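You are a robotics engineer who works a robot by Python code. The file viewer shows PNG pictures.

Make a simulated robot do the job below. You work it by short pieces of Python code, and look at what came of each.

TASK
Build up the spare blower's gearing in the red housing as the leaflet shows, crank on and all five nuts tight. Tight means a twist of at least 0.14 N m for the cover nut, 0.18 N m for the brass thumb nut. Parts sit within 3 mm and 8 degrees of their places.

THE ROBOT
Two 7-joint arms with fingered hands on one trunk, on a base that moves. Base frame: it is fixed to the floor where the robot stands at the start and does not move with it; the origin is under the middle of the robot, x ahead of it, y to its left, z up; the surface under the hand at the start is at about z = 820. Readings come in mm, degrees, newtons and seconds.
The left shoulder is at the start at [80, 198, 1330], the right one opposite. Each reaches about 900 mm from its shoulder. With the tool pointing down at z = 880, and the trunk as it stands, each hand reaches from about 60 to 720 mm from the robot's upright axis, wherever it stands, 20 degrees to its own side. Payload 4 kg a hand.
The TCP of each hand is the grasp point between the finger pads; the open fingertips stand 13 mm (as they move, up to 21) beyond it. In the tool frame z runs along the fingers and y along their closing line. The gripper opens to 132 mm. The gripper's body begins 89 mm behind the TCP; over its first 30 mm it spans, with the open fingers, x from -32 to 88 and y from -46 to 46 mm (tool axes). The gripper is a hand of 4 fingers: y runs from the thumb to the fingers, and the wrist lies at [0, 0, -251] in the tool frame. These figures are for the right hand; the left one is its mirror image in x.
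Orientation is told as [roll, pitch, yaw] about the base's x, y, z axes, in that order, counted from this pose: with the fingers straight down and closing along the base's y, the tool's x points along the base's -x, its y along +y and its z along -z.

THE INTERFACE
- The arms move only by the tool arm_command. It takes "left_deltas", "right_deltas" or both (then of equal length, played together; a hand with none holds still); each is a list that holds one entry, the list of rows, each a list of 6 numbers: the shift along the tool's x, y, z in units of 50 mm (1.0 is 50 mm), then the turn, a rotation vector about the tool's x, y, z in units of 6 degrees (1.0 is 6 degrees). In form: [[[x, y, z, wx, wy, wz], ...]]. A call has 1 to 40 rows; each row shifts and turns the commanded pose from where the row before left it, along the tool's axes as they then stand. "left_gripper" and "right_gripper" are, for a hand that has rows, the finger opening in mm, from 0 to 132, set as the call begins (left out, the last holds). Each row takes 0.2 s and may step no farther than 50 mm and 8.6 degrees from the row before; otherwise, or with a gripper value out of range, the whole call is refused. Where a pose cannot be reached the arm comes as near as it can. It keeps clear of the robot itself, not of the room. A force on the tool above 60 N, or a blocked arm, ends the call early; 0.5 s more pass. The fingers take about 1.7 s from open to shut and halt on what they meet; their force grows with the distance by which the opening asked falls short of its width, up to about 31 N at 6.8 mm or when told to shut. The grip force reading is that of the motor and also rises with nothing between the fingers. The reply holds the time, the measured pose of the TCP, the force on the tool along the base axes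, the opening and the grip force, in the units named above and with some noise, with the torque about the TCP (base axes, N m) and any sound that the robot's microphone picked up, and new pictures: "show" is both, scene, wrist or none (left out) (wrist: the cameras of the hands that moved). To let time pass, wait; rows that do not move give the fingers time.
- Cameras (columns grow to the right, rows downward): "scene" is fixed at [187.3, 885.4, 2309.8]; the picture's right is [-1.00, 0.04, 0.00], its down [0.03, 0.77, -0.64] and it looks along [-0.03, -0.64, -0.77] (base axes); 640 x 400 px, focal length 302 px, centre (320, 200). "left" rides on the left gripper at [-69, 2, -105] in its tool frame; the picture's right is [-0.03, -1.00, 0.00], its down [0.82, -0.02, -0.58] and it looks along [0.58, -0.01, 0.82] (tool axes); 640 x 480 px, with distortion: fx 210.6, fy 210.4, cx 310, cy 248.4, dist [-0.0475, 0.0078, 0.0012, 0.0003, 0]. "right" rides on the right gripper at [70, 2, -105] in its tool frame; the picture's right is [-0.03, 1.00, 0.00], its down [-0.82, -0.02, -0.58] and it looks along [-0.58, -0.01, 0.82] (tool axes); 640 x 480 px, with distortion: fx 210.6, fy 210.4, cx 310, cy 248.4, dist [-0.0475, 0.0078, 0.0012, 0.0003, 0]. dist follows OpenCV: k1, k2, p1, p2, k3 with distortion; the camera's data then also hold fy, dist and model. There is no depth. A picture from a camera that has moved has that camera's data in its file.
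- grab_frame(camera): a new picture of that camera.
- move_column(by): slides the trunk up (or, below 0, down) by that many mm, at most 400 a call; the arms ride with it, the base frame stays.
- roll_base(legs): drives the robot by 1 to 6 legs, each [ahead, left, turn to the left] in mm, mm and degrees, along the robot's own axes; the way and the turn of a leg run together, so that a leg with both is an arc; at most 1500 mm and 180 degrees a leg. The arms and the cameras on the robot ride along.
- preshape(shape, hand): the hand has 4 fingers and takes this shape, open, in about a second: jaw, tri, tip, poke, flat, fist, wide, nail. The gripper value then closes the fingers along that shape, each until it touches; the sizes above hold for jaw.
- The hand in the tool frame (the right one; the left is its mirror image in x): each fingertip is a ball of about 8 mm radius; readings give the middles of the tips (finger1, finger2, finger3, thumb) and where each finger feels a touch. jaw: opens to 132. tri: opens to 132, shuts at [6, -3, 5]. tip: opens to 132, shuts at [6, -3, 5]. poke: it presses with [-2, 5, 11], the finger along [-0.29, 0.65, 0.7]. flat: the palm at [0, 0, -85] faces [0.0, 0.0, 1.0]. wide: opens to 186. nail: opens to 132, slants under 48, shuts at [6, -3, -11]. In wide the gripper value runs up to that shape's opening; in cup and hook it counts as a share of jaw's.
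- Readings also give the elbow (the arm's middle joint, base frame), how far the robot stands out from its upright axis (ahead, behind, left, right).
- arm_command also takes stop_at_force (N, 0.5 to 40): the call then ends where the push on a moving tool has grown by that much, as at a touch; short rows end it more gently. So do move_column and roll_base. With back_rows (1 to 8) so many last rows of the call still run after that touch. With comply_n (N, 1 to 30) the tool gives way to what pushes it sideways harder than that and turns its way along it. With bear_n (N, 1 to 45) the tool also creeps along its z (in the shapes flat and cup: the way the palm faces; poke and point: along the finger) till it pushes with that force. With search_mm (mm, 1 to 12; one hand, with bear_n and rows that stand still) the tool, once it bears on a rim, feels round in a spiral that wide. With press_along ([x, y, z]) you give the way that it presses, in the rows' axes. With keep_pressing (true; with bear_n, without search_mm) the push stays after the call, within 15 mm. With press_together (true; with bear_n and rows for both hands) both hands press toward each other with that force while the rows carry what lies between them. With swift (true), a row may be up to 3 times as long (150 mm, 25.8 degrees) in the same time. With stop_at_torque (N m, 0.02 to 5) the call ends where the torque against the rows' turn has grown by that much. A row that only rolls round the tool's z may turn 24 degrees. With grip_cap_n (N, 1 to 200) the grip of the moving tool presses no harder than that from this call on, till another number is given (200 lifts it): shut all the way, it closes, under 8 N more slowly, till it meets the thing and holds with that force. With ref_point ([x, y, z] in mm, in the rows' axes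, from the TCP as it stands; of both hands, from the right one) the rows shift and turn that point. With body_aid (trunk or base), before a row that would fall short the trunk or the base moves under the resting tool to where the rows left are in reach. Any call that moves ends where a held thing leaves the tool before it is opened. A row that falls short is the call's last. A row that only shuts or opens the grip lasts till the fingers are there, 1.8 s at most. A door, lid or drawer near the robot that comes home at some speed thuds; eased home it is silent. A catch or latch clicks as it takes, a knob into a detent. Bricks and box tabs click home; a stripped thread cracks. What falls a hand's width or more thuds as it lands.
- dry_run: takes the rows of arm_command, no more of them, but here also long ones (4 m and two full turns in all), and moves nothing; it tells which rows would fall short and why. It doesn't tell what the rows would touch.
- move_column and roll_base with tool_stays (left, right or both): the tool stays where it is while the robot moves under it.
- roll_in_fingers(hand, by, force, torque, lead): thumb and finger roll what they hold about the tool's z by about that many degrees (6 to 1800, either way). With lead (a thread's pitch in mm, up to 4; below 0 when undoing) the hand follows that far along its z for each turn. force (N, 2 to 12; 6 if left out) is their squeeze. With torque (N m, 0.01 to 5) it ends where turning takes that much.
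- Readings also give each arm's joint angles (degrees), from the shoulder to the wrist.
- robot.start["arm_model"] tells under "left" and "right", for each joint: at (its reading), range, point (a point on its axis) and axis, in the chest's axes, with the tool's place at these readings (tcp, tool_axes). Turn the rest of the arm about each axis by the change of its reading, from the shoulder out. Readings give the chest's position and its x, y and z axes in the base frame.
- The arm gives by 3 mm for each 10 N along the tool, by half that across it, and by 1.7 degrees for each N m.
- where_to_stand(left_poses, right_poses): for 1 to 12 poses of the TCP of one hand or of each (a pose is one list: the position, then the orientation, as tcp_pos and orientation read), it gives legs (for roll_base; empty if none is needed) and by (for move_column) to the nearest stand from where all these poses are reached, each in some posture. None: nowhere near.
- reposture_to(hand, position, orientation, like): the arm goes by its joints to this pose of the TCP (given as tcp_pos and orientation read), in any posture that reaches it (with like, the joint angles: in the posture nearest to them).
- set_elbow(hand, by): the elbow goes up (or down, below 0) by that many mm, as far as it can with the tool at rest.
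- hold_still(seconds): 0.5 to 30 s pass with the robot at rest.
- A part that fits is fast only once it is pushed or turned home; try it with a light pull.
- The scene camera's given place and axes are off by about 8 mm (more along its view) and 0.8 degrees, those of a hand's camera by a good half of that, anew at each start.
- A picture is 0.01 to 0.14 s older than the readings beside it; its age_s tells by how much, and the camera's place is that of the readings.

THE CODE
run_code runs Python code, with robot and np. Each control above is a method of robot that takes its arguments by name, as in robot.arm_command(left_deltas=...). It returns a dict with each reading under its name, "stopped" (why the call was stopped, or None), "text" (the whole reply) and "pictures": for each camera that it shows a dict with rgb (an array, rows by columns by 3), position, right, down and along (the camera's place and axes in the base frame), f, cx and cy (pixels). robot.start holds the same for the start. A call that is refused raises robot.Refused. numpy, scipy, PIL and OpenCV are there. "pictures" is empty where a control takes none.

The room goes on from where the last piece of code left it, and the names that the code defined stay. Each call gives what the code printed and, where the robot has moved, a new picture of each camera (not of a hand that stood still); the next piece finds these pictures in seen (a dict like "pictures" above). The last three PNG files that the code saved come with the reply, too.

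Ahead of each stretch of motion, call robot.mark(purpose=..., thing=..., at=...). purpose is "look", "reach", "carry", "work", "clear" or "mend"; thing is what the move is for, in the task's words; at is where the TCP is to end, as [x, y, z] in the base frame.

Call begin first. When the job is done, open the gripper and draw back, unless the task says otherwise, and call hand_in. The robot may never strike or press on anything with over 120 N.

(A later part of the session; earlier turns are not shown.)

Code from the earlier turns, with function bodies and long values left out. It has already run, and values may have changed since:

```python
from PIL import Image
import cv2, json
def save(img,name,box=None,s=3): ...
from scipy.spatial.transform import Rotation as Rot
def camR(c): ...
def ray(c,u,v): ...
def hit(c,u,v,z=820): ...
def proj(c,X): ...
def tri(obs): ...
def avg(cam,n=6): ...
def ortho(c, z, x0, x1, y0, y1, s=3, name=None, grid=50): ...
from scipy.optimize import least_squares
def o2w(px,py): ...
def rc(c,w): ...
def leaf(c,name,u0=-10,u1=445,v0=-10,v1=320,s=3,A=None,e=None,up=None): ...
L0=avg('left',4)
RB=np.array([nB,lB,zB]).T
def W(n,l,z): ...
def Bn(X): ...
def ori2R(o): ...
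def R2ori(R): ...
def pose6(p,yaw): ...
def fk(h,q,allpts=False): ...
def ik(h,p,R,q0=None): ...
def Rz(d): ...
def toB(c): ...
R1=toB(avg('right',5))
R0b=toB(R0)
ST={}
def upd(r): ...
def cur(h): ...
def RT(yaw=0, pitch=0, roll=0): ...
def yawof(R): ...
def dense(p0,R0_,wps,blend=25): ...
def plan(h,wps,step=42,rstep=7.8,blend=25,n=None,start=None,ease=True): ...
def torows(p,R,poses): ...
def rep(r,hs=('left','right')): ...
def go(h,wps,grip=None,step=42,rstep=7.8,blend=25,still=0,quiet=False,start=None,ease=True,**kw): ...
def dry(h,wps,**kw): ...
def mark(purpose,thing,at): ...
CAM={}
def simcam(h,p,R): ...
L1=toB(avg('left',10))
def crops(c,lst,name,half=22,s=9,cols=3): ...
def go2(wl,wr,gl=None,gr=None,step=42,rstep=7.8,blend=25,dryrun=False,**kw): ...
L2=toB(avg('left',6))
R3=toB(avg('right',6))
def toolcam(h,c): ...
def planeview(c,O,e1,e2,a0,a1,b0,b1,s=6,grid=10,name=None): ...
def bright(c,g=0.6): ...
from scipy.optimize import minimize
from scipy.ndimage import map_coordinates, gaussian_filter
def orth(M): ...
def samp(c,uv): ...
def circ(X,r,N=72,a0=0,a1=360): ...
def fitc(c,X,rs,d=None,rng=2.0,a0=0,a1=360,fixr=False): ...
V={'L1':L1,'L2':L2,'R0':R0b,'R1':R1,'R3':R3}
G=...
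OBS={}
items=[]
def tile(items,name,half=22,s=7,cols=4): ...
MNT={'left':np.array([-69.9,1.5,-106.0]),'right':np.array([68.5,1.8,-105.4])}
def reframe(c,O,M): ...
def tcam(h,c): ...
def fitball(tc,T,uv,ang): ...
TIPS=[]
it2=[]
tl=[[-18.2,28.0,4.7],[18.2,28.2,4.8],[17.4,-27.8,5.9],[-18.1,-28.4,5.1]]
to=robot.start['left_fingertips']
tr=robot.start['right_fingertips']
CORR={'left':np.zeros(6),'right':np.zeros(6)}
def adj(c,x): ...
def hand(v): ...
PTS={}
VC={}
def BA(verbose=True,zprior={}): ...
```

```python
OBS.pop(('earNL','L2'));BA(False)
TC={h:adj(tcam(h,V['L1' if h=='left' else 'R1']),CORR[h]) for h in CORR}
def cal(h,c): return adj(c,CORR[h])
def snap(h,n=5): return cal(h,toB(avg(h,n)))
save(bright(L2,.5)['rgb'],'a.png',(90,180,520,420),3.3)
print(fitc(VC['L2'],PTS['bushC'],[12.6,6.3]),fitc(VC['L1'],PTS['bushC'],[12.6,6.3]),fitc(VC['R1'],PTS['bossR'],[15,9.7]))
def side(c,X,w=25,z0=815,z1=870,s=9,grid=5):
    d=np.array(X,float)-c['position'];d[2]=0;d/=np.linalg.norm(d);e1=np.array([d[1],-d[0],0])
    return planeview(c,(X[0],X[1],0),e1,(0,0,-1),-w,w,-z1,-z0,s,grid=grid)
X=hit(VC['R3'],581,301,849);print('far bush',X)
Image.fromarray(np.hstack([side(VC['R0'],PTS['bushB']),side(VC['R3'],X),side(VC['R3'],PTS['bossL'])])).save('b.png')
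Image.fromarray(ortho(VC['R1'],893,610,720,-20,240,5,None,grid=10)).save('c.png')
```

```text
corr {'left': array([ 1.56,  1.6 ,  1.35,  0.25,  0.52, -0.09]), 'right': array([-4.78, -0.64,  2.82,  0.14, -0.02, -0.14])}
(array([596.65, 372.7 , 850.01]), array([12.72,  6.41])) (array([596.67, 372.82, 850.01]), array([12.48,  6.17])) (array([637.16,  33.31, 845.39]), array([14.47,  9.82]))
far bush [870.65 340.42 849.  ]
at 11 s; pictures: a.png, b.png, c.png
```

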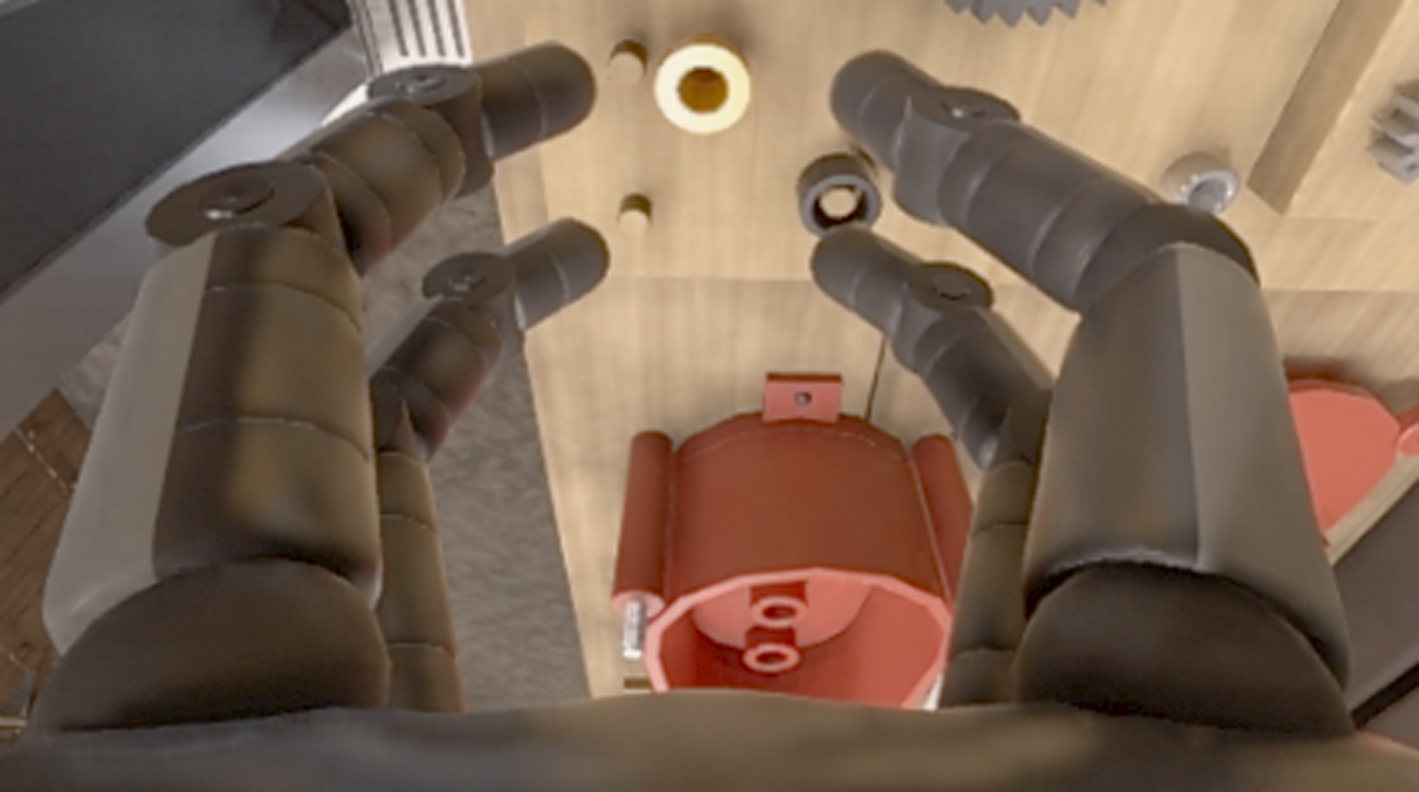

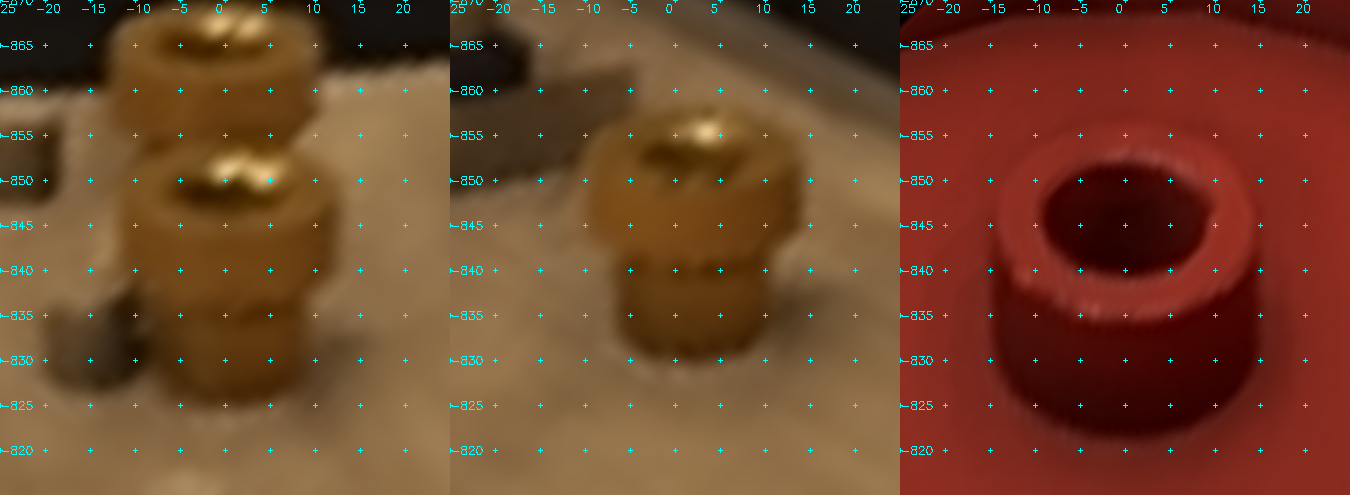

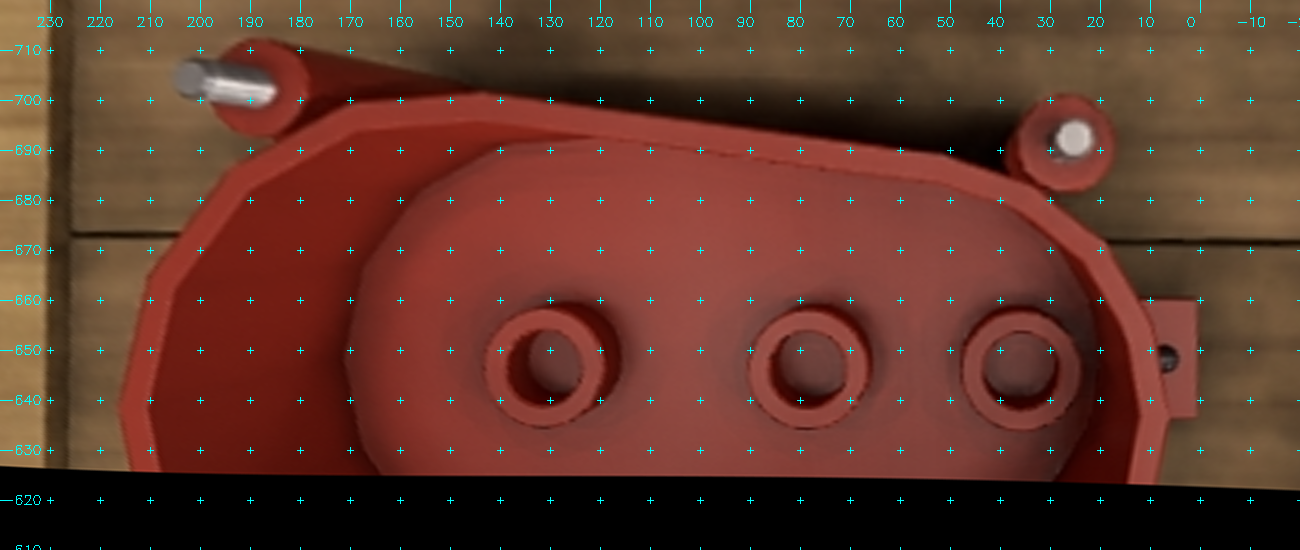

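```python
tc=TC['left'];t2=dict(tc);t2['position']=tc['position']-np.array([36,0,0])
def hitx(c,uv,x):
    r=ray(c,*uv);return c['position']+r*(x-c['position'][0])/r[0]
print(tri([(tc,217.9,204.9),(t2,230.6,264.2)]),tri([(tc,382.1,213),(t2,377.6,267.6)]))
for x in(-26,-27,-28,-29): print(x,hitx(tc,(217.9,204.9),x),hitx(tc,(382.1,213),x),hitx(tc,(161.8,240.3),x),hitx(tc,(135,245),x),hitx(tc,(189,234),x))
tr_=TC['right']
for uv in[(510,254),(476,212),(166,217),(439,272)]: print([hitx(tr_,uv,x).round(1) for x in(27,28,-9)])
S2=avg('scene',8);save(S2['rgb'],'a.png',(170,205,260,295),12)
im=planeview(bright(dict(tc,rgb=L2['rgb']),.5),(-27,0,0),(0,1,0),(0,0,1),-80,80,-95,15,s=8);Image.fromarray(im).save('b.png')
```

```text
(array([-26.95,  41.85, -13.3 ]), [array([-0.6,  0.1]), array([ 0.4, -0.1])]) (array([-22.57, -41.7 ,  -8.09]), [array([5.3, 0.2]), array([-4.4, -0.5])])
-26 [-26.    42.59 -11.06] [-26.   -36.02 -15.49] [-26.    51.76 -42.97] [-26.    59.53 -46.27] [-26.    43.93 -38.3 ]
-27 [-27.    41.57 -13.32] [-27.   -35.16 -17.65] [-27.    50.53 -44.47] [-27.    58.11 -47.7 ] [-27.    42.88 -39.91]
-28 [-28.    40.55 -15.59] [-28.   -34.3  -19.81] [-28.    49.29 -45.98] [-28.    56.68 -49.12] [-28.    41.83 -41.53]
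-29 [-29.    39.53 -17.85] [-29.   -33.45 -21.97] [-29.    48.05 -47.48] [-29.    55.26 -50.54] [-29.    40.77 -43.14]
[array([ 27. ,  60.2, -50.1]), array([ 28. ,  58.7, -51.4]), array([ -9. , 116.4,  -3.4])]
[array([ 27. ,  69.1, -19.3]), array([ 28. ,  67.3, -21.3]), array([ -9. , 133.2,  54.9])]
[array([ 27. , -70.3, -17.4]), array([ 28. , -68.6, -19.5]), array([  -9. , -130. ,   58.4])]
[array([ 27. ,  32.8, -57.9]), array([ 28. ,  31.9, -59. ]), array([ -9. ,  64.6, -18.1])]
at 11 s; pictures: a.png, b.png
```

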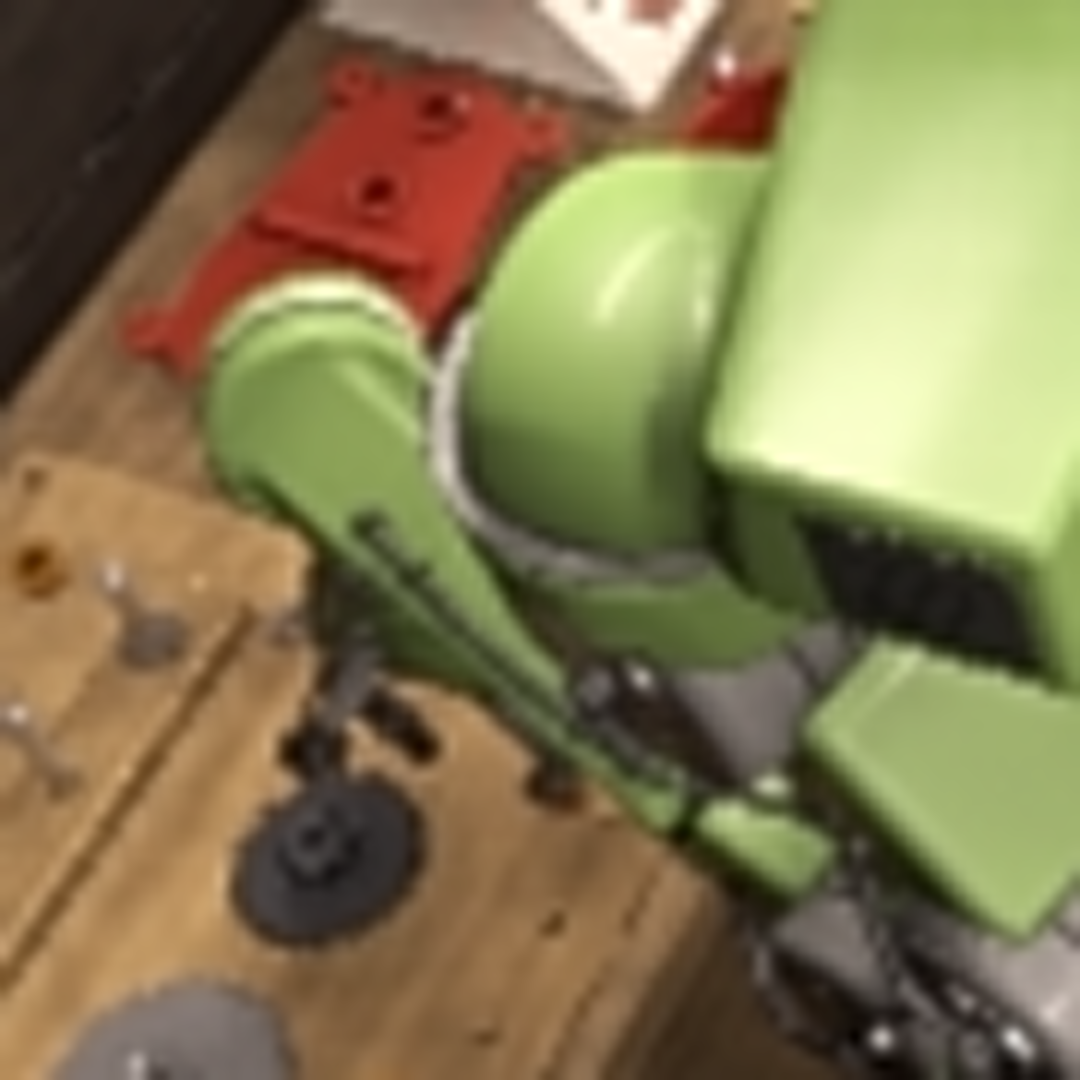

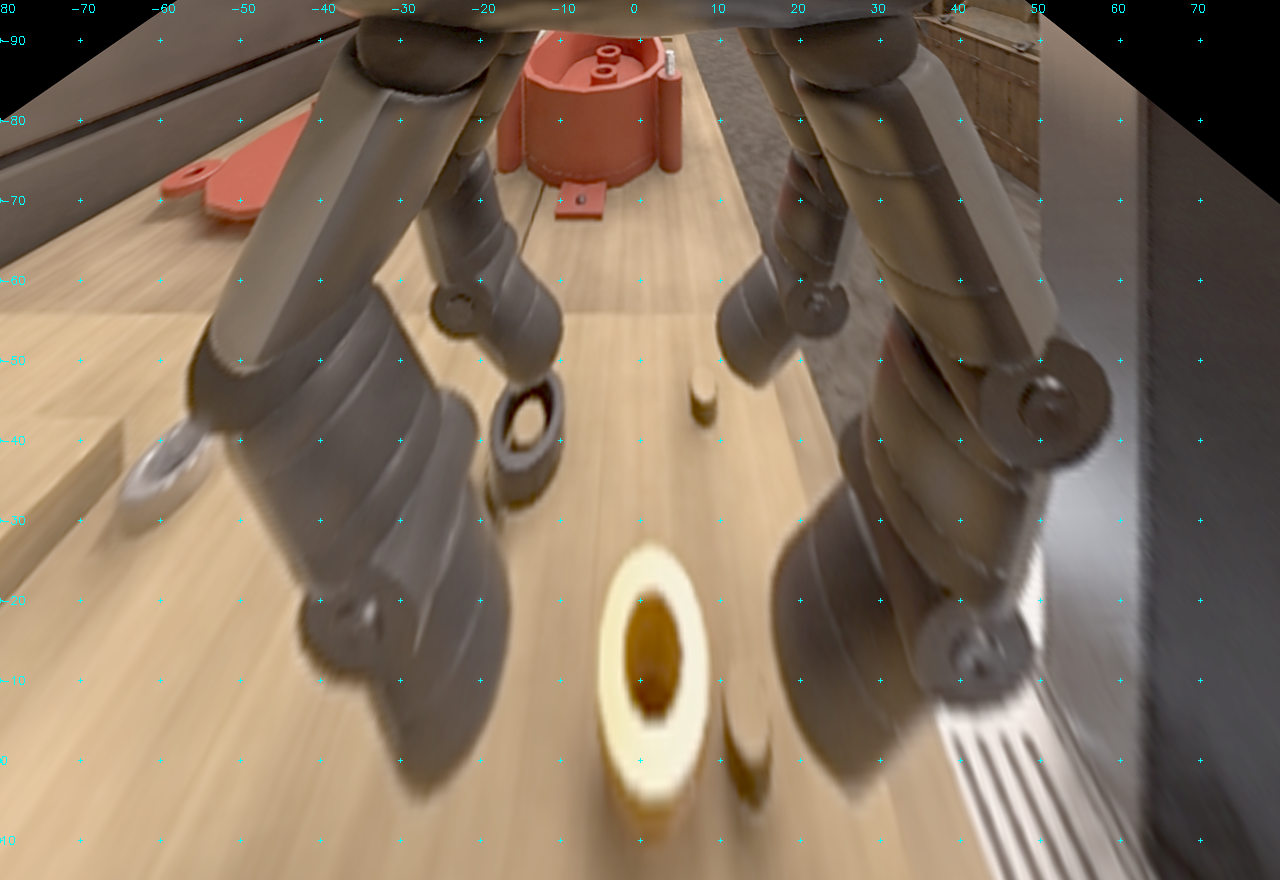

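```python
CR={h:orth(CAM[h][1]) for h in CAM}
def rawcur(h): return RB.T@np.array(ST[h+'_tcp_pos']), RB.T@ori2R(ST[h+'_orientation'])
def cur(h):
    c=toB(robot.grab_frame(camera=h)['pictures'][h]);R=orth(camR(c))@CR[h].T
    return c['position']-R@MNT[h],R
def rep(r,hs=('left','right')):
    s='t %.1f stopped %s'%(r.get('t',0),r.get('stopped'))
    for h in hs:
        if h+'_tcp_pos' in r:
            p,R=cur(h)
            s+='\n %s p %s (raw %s) ori %s F %s T %s w %.1f gf %.1f q %s'%(h,p.round(1),(rawcur(h)[0]-p).round(1),yawof(R).round(1),Bn(r[h+'_wrist_force']).round(1),Bn(r[h+'_ft_torque']).round(2),r[h+'_width'],r[h+'_finger_force'],np.round(r[h+'_joint angles']).astype(int))
    known=('t:','left_tcp','left_ori','left_wrist_force:','left_ft','left_width','left_finger_f','left_shape','left_fingertips','left_joint','left_elbow','right_tcp','right_ori','right_wrist_force:','right_ft','right_width','right_finger_f','right_shape','right_fingertips','right_joint','right_elbow','trunk travel','robot x','stands out','chest','left joints allow','right joints allow')
    ex=[l for l in r['text'].split('\n') if not l.startswith(known)]
    if ex: s+='\n | '+'\n | '.join(ex)
    print(s)
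PIN={'left':np.array([-18.1,0,5.]),'right':np.array([18.1,0,5.])}
def at(h,X,R,off=None): return np.array(X,float)-R@(PIN[h] if off is None else np.array(off,float))
print(cur('left')[0],rawcur('left')[0],yawof(cur('left')[1]))
R90=RT(90);bC=PTS['bushC']
g=at('left',(bC[0],bC[1],847.5),R90);print(g)
mark('reach','brass bush',g)
r=go('left',[(g+[0,0,28],R90),(g,R90)],grip=34,step=25)
L3=snap('left');X,rr=fitc(L3,bC,[12.5,6.3]);print(X,rr,r['left_fingertips'])
p,R=cur('left');print('pinch at',p+R@PIN['left'])
save(bright(L3,.7)['rgb'],'a.png',(180,130,440,310),5)
```

```text
[599.4  380.17 915.89] [599.33 379.66 915.8 ] [-0.05 -0.26 89.71]
[596.64 354.66 852.5 ]
t 11.8 stopped None
 left p [594.6 353.2 853.9] (raw [ 2.4  0.1 -2.3]) ori [-0.2  0.2 90.3] F [-0.2 -0.5  3.4] T [ 0.06  0.07 -0.01] w 33.2 gf 0.1 q [-22 -38  51  95 127 139 -31]
 | left_touch: [[-19.6, 23.4, 13.5], -, -, -]
[599.05 373.51 850.01] [12.79  6.5 ] [[-17.8, 24.3, 4.4], [18.4, 25.0, 6.9], [17.0, -25.5, 6.5], [-18.1, -24.7, 5.3]]
pinch at [594.56 371.28 848.82]
at 12 s; pictures: scene, left, a.png
```

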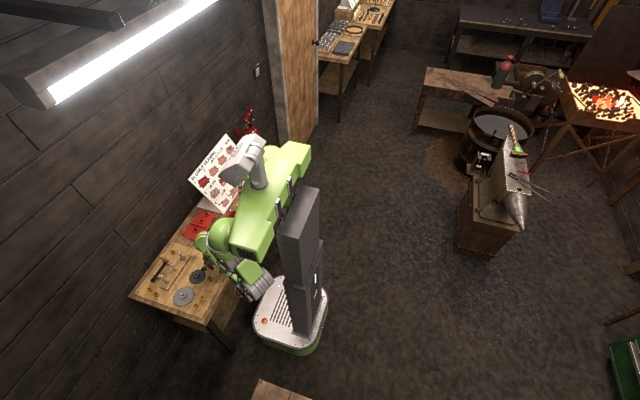

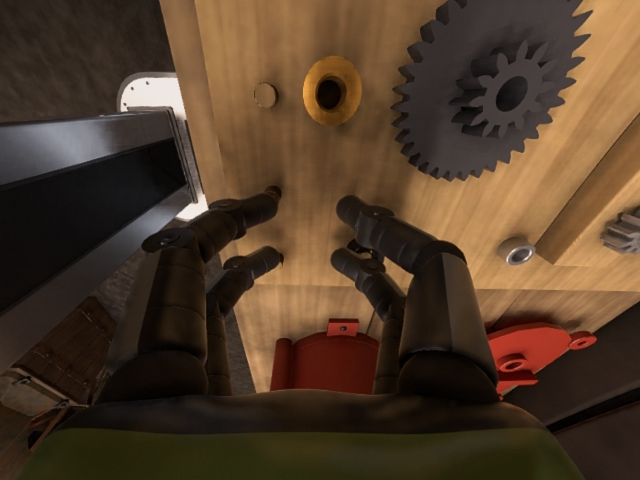

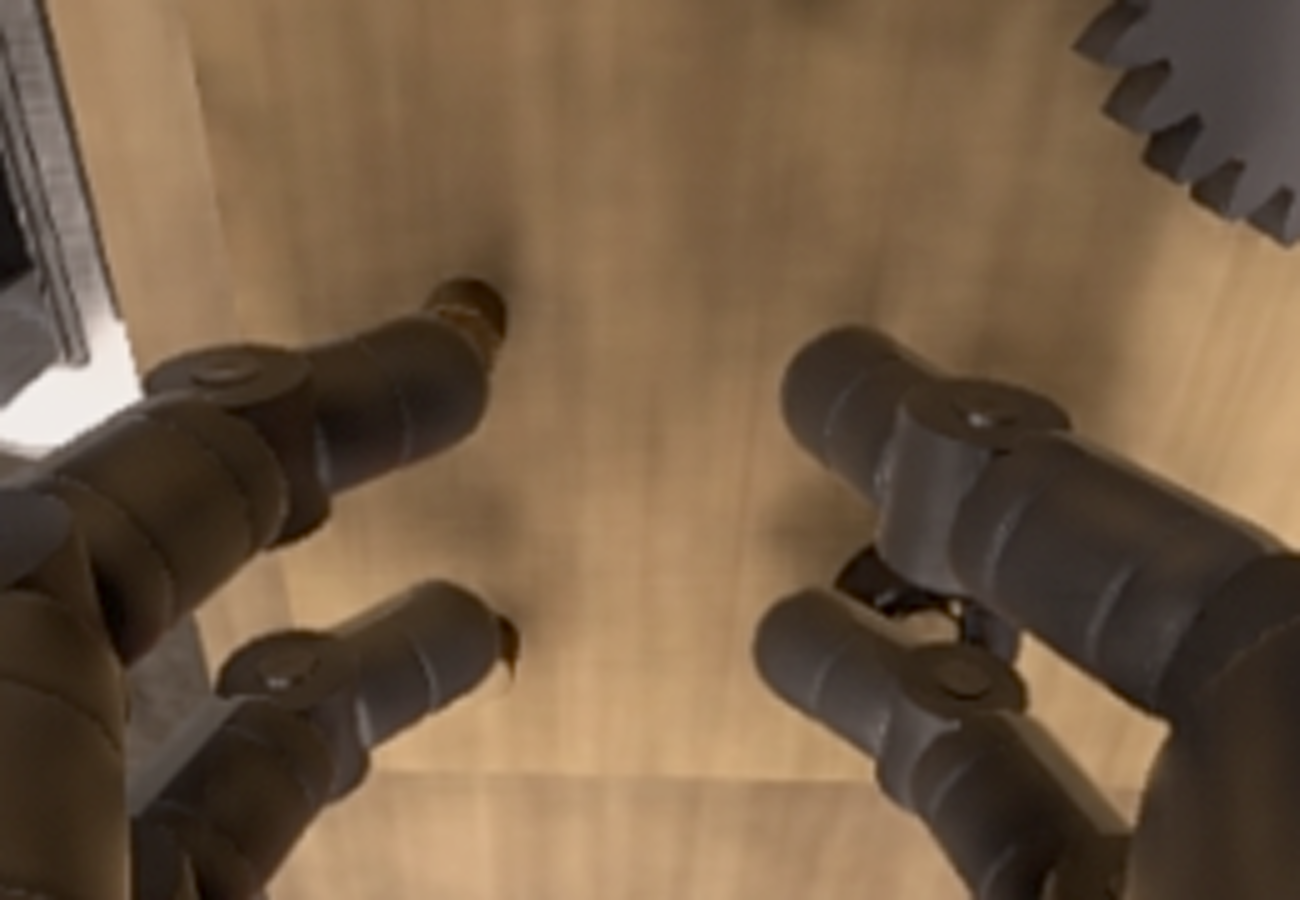

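```python
print(r['text'])
L3=snap('left',8);print(cur('left')[0])
save(bright(L3,.8)['rgb'],'a.png',(240,40,400,140),8)
S2=avg('scene',8);save(S2['rgb'],'b.png',(170,235,240,305),12)
print(hit(L3,331,90,836),hit(L3,331,90,850),hit(L3,265,95,840))
```

```text
t: 11.8
left_tcp_pos: [681.4, 130.2, 851.6]
left_orientation: [-0.2, 0.4, 70.4]
left_wrist_force: [-0.4, -0.4, 3.4]
left_ft_torque: [0.08, 0.05, -0.01]
left_width: 33.2
left_finger_force: 0.1
left_shape: tri
left_fingertips: [[-17.8, 24.3, 4.4], [18.4, 25.0, 6.9], [17.0, -25.5, 6.5], [-18.1, -24.7, 5.3]]
left_touch: [[-19.6, 23.4, 13.5], -, -, -]
left_joint angles: [-22.4, -37.6, 51.1, 95.3, 126.8, 139.3, -31.0]
left_elbow: [456.2, 335.3, 1041.2]
right_tcp_pos: [557.7, -337.6, 959.6]
right_orientation: [0.0, -5.2, -19.8]
right_wrist_force: [-0.1, 0.2, -0.2]
right_ft_torque: [-0.01, 0.01, 0.02]
right_width: 131.9
right_finger_force: 0.0
right_shape: jaw
right_fingertips: [[18.3, 74.2, 5.4], [-17.6, 74.2, 4.5], [-18.1, -74.3, 5.1], [17.8, -74.2, 4.5]]
right_joint angles: [35.5, -38.1, 84.3, 70.5, 123.7, 147.2, -3.5]
right_elbow: [372.2, -93.2, 1103.6]
left joints allow a turn about the tool's z of: [150.0, -220.0]
trunk travel left (down, up): [-739.0, 101.0]
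robot x, y, heading: [332.7, 155.0, -19.4]
stands out: [402.0, 275.0, 309.0, 474.0]
chest position: [337.9, 154.4, 1328.1]
chest axes: [[0.942, -0.3356, -0.0007], [0.3356, 0.942, 0.0006], [0.0004, -0.0008, 1.0]]
[594.62 353.2  853.9 ]
[604.95 427.32 836.  ] [603.72 426.66 850.  ] [574.01 424.18 840.  ]
at 12 s; pictures: a.png, b.png
```

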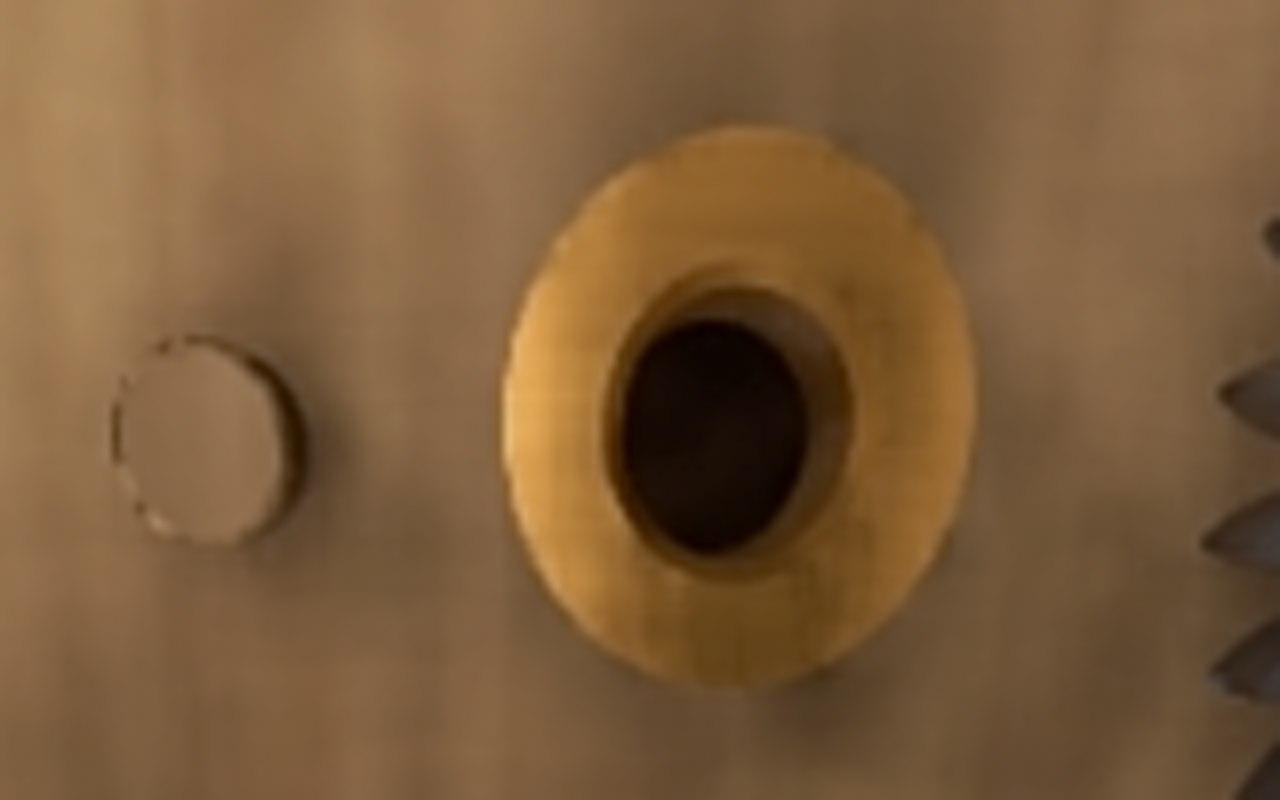

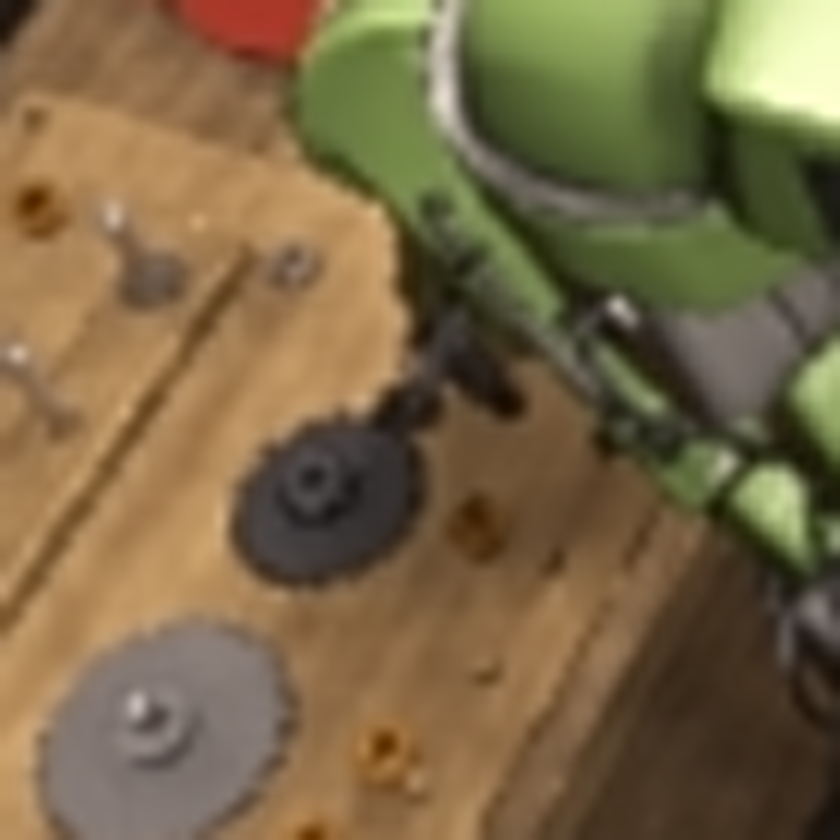

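```python
print(fitc(L3,(603.7,426.7,850),[12.3,6.4]))
for k,rs in(('gearS',[5.8]),('spS',[9.5,6.4])):
    X,rr=fitc(L3,PTS[k],rs,rng=4);print(k,X-PTS[k],rr)
Xp,rr=fitc(L3,hit(L3,264.3,94.7,839),[4.8]);print(Xp,rr)
print(tri([(L3,*proj(L3,Xp)[0]),(VC['L2'],276.3,138.3),(VC['L1'],332.6,240.6)]))
tile([(L3,PTS['gearS'],[5.8,14],'g'),(L3,PTS['spS'],[9.5],'s'),(L3,np.array([603.7,426.7,850]),[12,6.4],'b'),(VC['L2'],Xp,[4.8],'p')],'a.png',half=20,s=8)
# FK check of the pose from joint readings
def fkB(h):
    P,R=fk(h,np.array(ST[h+'_joint angles']));C=np.array(ST['chest axes']).T
    return RB.T@(np.array(ST['chest position'])+C@P)
print(fkB('left'),rawcur('left')[0],cur('left')[0])
r=upd(robot.hold_still(seconds=0.5));rep(r,('left',));print(fkB('left'))
```

```text
(array([604.15, 425.63, 850.  ]), array([12.51,  6.13]))
gearS [-1.67 -1.08  0.  ] [6.13]
spS [ 0.14 -1.23  0.  ] [10.11  6.06]
[573.87 424.1  839.  ] [4.82]
(array([573.67, 423.85, 831.83]), [array([2.1, 1. ]), array([-0.9,  1. ]), array([-0.7,  0.1])])
[595.85 353.7  853.57] [597.01 353.32 851.6 ] [594.62 353.2  853.9 ]
t 12.3 stopped None
 left p [594.7 353.1 853.4] (raw [ 2.4  0.2 -2.3]) ori [-0.2  0.2 90.2] F [-0.3  0.1  2.1] T [ 0.03  0.04 -0.02] w 33.5 gf 0.1 q [-22 -38  51  95 127 139 -31]
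 | left_mean force: [0.02, 0.83, 3.22]
 | left_touch: [[-20.3, 24.8, 14.4], -, [23.3, -30.8, 10.1], -]
 | right_mean force: [-0.05, -0.02, 0.29]
[596.91 353.68 853.77]
at 12 s; pictures: scene, a.png
```

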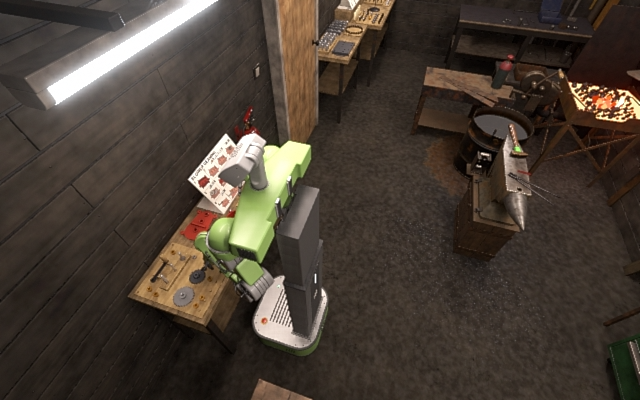

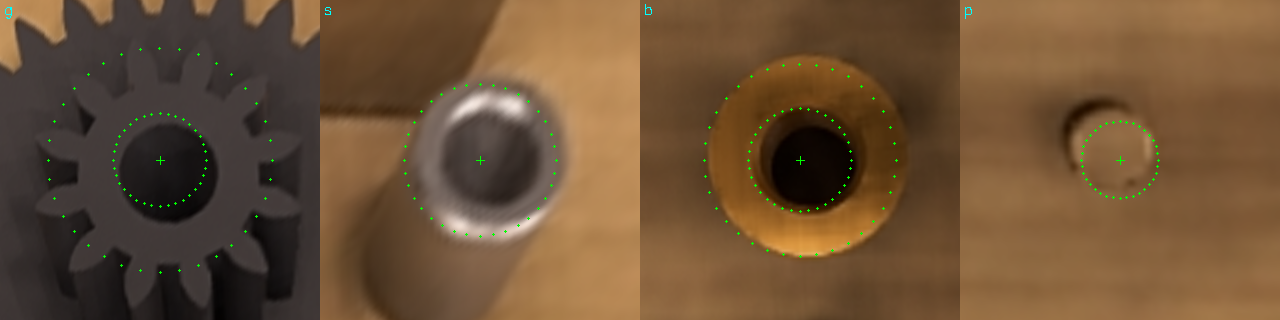

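```python
bC=np.array([605.2,426.6,850.]);p,R=cur('left')
g=at('left',(bC[0],bC[1],866),R90)
mark('mend','brass bush',g)
r=go('left',[(p+[0,0,19],R90,8),(g,R90)],grip=42,step=22,still=1)
def intool(h,c,X):
    p,R=cur(h);return R.T@(np.array(X)-p)
L4=snap('left');X,rr=fitc(L4,bC,[12.4,6.3],rng=3);print(X,rr,'tool',intool('left',L4,X))
for k,rs in(('gearS',[5.8]),):
    X2,rr2=fitc(L4,PTS[k],rs,rng=4);print(k,X2-PTS[k],rr2)
tile([(L4,X,rr,'b'),(L4,X2,rr2,'g')],'a.png',half=35,s=7,cols=2)
```

```text
t 13.7 stopped None
 left p [607.5 410.4 869.9] (raw [-0.3  0.1 -1.6]) ori [ 0.3  0.5 90.2] F [-0.5  0.1  0.5] T [-0.02  0.02  0.03] w 41.4 gf 0.0 q [-10 -42  58  94 125 143 -46]
[606.32 427.76 850.  ] [12.47  6.81] tool [-17.57   1.06  19.78]
gearS [-0.08  1.36  0.  ] [5.93]
at 14 s; pictures: scene, left, a.png
```

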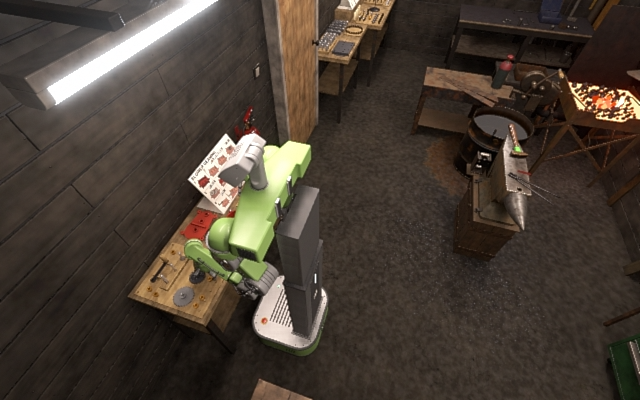

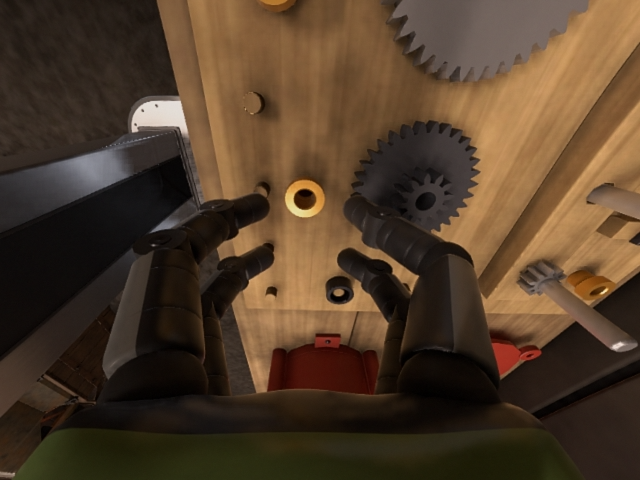

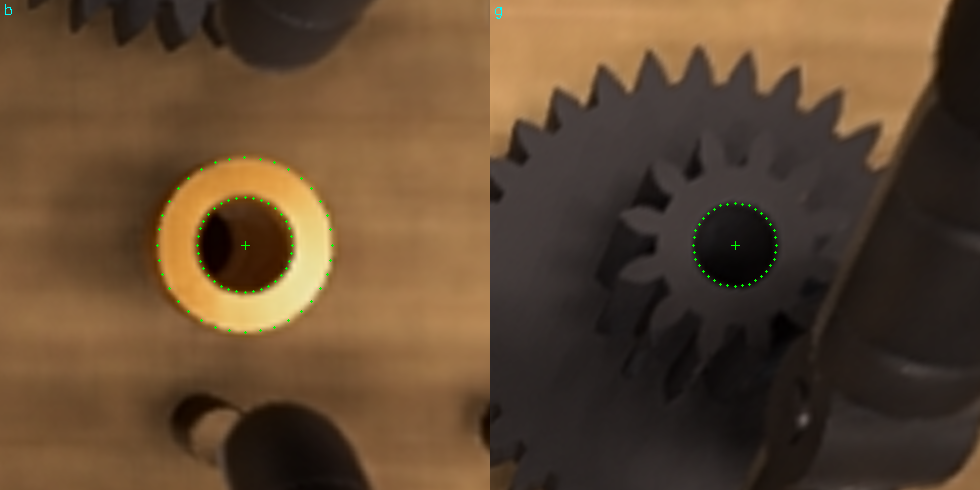

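```python
CMD={h:cur(h) for h in('left','right')}
def go(h,wps,grip=None,step=42,rstep=7.8,blend=25,still=0,quiet=False,ease=True,**kw):
    rows,poses=plan(h,wps,step,rstep,blend,start=CMD[h],ease=ease) if wps else ([],[CMD[h]])
    rows+=[[0.]*6]*still
    a={h+'_deltas':[rows]}
    if grip is not None: a[h+'_gripper']=float(grip)
    r=upd(robot.arm_command(**a,**kw))
    CMD[h]=cur(h) if (r['stopped'] or 'bear_n' in kw or 'comply_n' in kw) else poses[-1]
    if not quiet: rep(r,(h,));print('  cmd',CMD[h][0].round(1))
    return r
def dry(h,wps,**kw):
    rows,_=plan(h,wps,start=CMD[h],**kw);t=robot.dry_run(**{h+'_deltas':[rows]})['text'];print(len(rows),'rows:',t.split('\n')[0])
def rel(h,d,tool=False):
    p,R=CMD[h];return (p+(R@np.array(d,float) if tool else np.array(d,float)),R)
w=rel('left',(0.5,1.06,16.0),True)
mark('reach','brass bush',w[0])
r=go('left',[w],step=5,stop_at_force=2)
L5=snap('left');X,rr=fitc(L5,X,[12.4,6.7],rng=3);print(X,rr,'tool',intool('left',L5,X))
if not r['stopped'] and np.linalg.norm(intool('left',L5,X)[:2]-[-18.1,0])<2:
    r=go('left',[],grip=16,still=3,grip_cap_n=10);print(r['left_fingertips'])
    L5=snap('left');X,rr=fitc(L5,X,[12.4,6.7],rng=3);print(X,rr,'tool',intool('left',L5,X))
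save(bright(L5,.7)['rgb'],'a.png',(130,150,470,330),4)
```

```text
t 15.1 stopped None
 left p [606.6 409.4 852.6] (raw [-0.4 -0.7  0.1]) ori [ 0.4  0.3 90.2] F [-0.6  0.7  0.5] T [-0.01 -0.03 -0.03] w 41.4 gf 0.2 q [-10 -40  54  94 127 139 -43]
  cmd [606.4 409.7 853.9]
[605.94 427.19 850.  ] [12.34  6.83] tool [-17.79   0.59   2.48]
t 16.3 stopped None
 left p [606.5 409.4 852.5] (raw [-0.5 -0.6  0.1]) ori [ 0.4  0.3 90.2] F [ 1.  -0.7 -0.8] T [-0.01 -0.01  0.01] w 20.4 gf 9.6 q [-10 -40  54  94 127 139 -43]
 | left_mean force: [0.27, 0.0, -0.13]
 | left_touch: [[-17.6, 11.9, 3.7], -, -, [-19.0, -12.5, 3.5]]
 | right_mean force: [-0.05, -0.23, 0.16]
  cmd [606.4 409.7 853.9]
[[-17.6, 17.9, 3.7], [17.7, 5.7, 1.5], [18.7, -6.4, 1.6], [-17.5, -17.8, 4.6]]
[606.27 426.79 850.  ] [12.31  6.78] tool [-17.45   0.18   2.4 ]
at 16 s; pictures: scene, left, a.png
```

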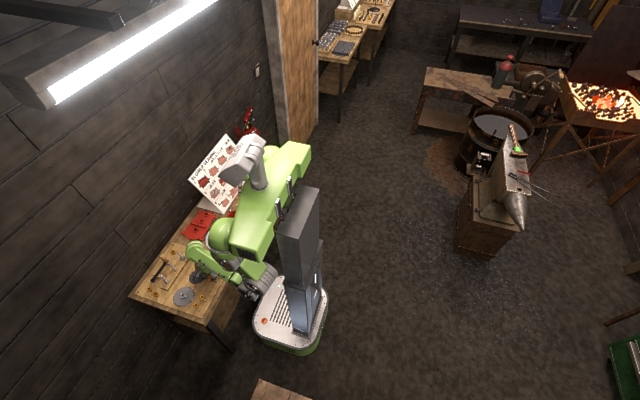

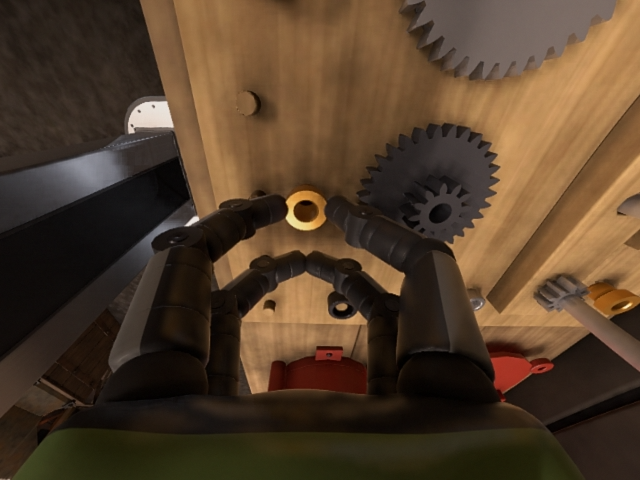

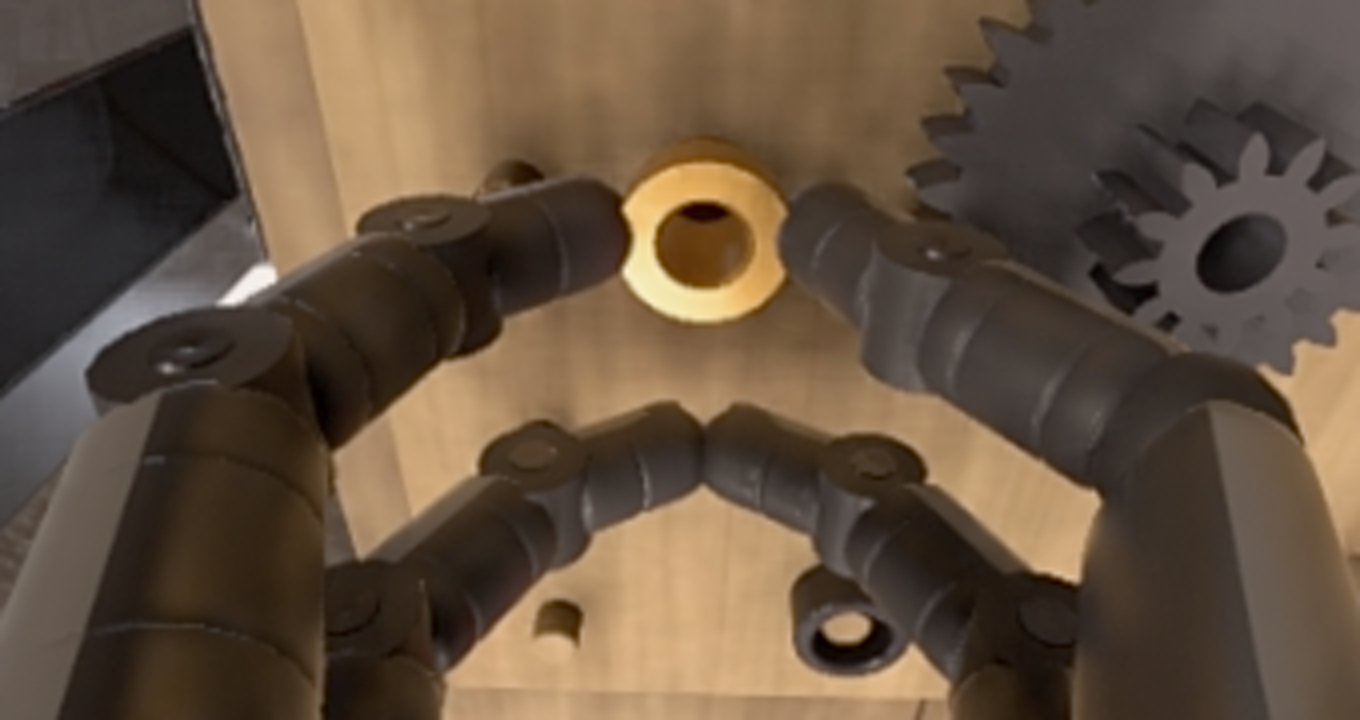

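```python
tc=TC['left']
print('DIP',hitx(tc,(235.9,204.6),-27),'PIP',hitx(tc,(178.4,237.6),-27),'tDIP',hitx(tc,(363.4,212.1),-27),'idle',hitx(tc,(263.1,263.3),9),hitx(tc,(218,302),9),hitx(tc,(347.6,265.6),9),hitx(tc,(390,304),9))
def tview(h,c): return dict(TC[h],rgb=c['rgb'])
def held(h,c,X0,rs,**kw):
    t=tview(h,c);F=np.diag([1.,-1,-1]);cc=reframe(t,np.zeros(3),F)
    X,rr=fitc(cc,F@np.array(X0,float),rs,**kw);return F@X,rr,(cc,X,rr,'held')
hb,_,_=held('left',L5,(-17.5,0.2,2.4),[12.3,6.8]);print(hb)
p,R=CMD['left'];bL=PTS['bossL']
g=at('left',(bL[0],bL[1],888),R90,hb)
mark('carry','brass bush',g)
r=go('left',[((p[0],p[1],900),R90,20),((p[0]+8,p[1]-50,932),R90,30),((g[0],g[1]+10,932),R90,18),(g,R90)],step=32,still=1)
L6=snap('left');hb,rr,it=held('left',L6,hb,[12.3,6.8]);print('held',hb,rr,r['left_fingertips'])
X,rr=fitc(L6,bL,[14.7,9.7],rng=3,a0=0,a1=180);print('boss',X,rr,intool('left',L6,X))
tile([it,(L6,X,rr,'bossL')],'a.png',half=25,s=10,cols=2)
R4=snap('right');save(bright(R4,.7)['rgb'],'b.png',(420,60,640,320),4)
```

```text
DIP [-27.    33.24 -12.58] PIP [-27.    45.54 -42.51] tDIP [-27.   -26.5  -17.33] idle [  9.    23.82 -12.  ] [  9.    39.68 -40.94] [  9.   -24.73 -12.47] [  9.   -40.73 -40.36]
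[-17.46   0.17   2.4 ]
t 19.7 stopped None
 left p [637.  131.6 886.6] (raw [ 0.5  1.1 -0.1]) ori [-0.1 -0.5 89.8] F [-0.2 -0.2 -1.1] T [0.01 0.01 0.01] w 20.1 gf 10.8 q [-48   1  40  70 122 145 -10]
 | left_touch: [[-17.7, 12.2, 3.5], -, -, [-18.4, -12.3, 3.8]]
  cmd [638.1 133.7 890.4]
held [-17.7    0.13   2.4 ] [12.13  6.97] [[-17.6, 17.9, 3.7], [17.7, 5.7, 1.5], [18.7, -6.4, 1.6], [-18.2, -17.1, 3.5]]
boss [637.68 149.67 845.62] [14.85  9.22] [-17.73  -0.55  41.17]
at 20 s; pictures: scene, left, a.png, b.png
```

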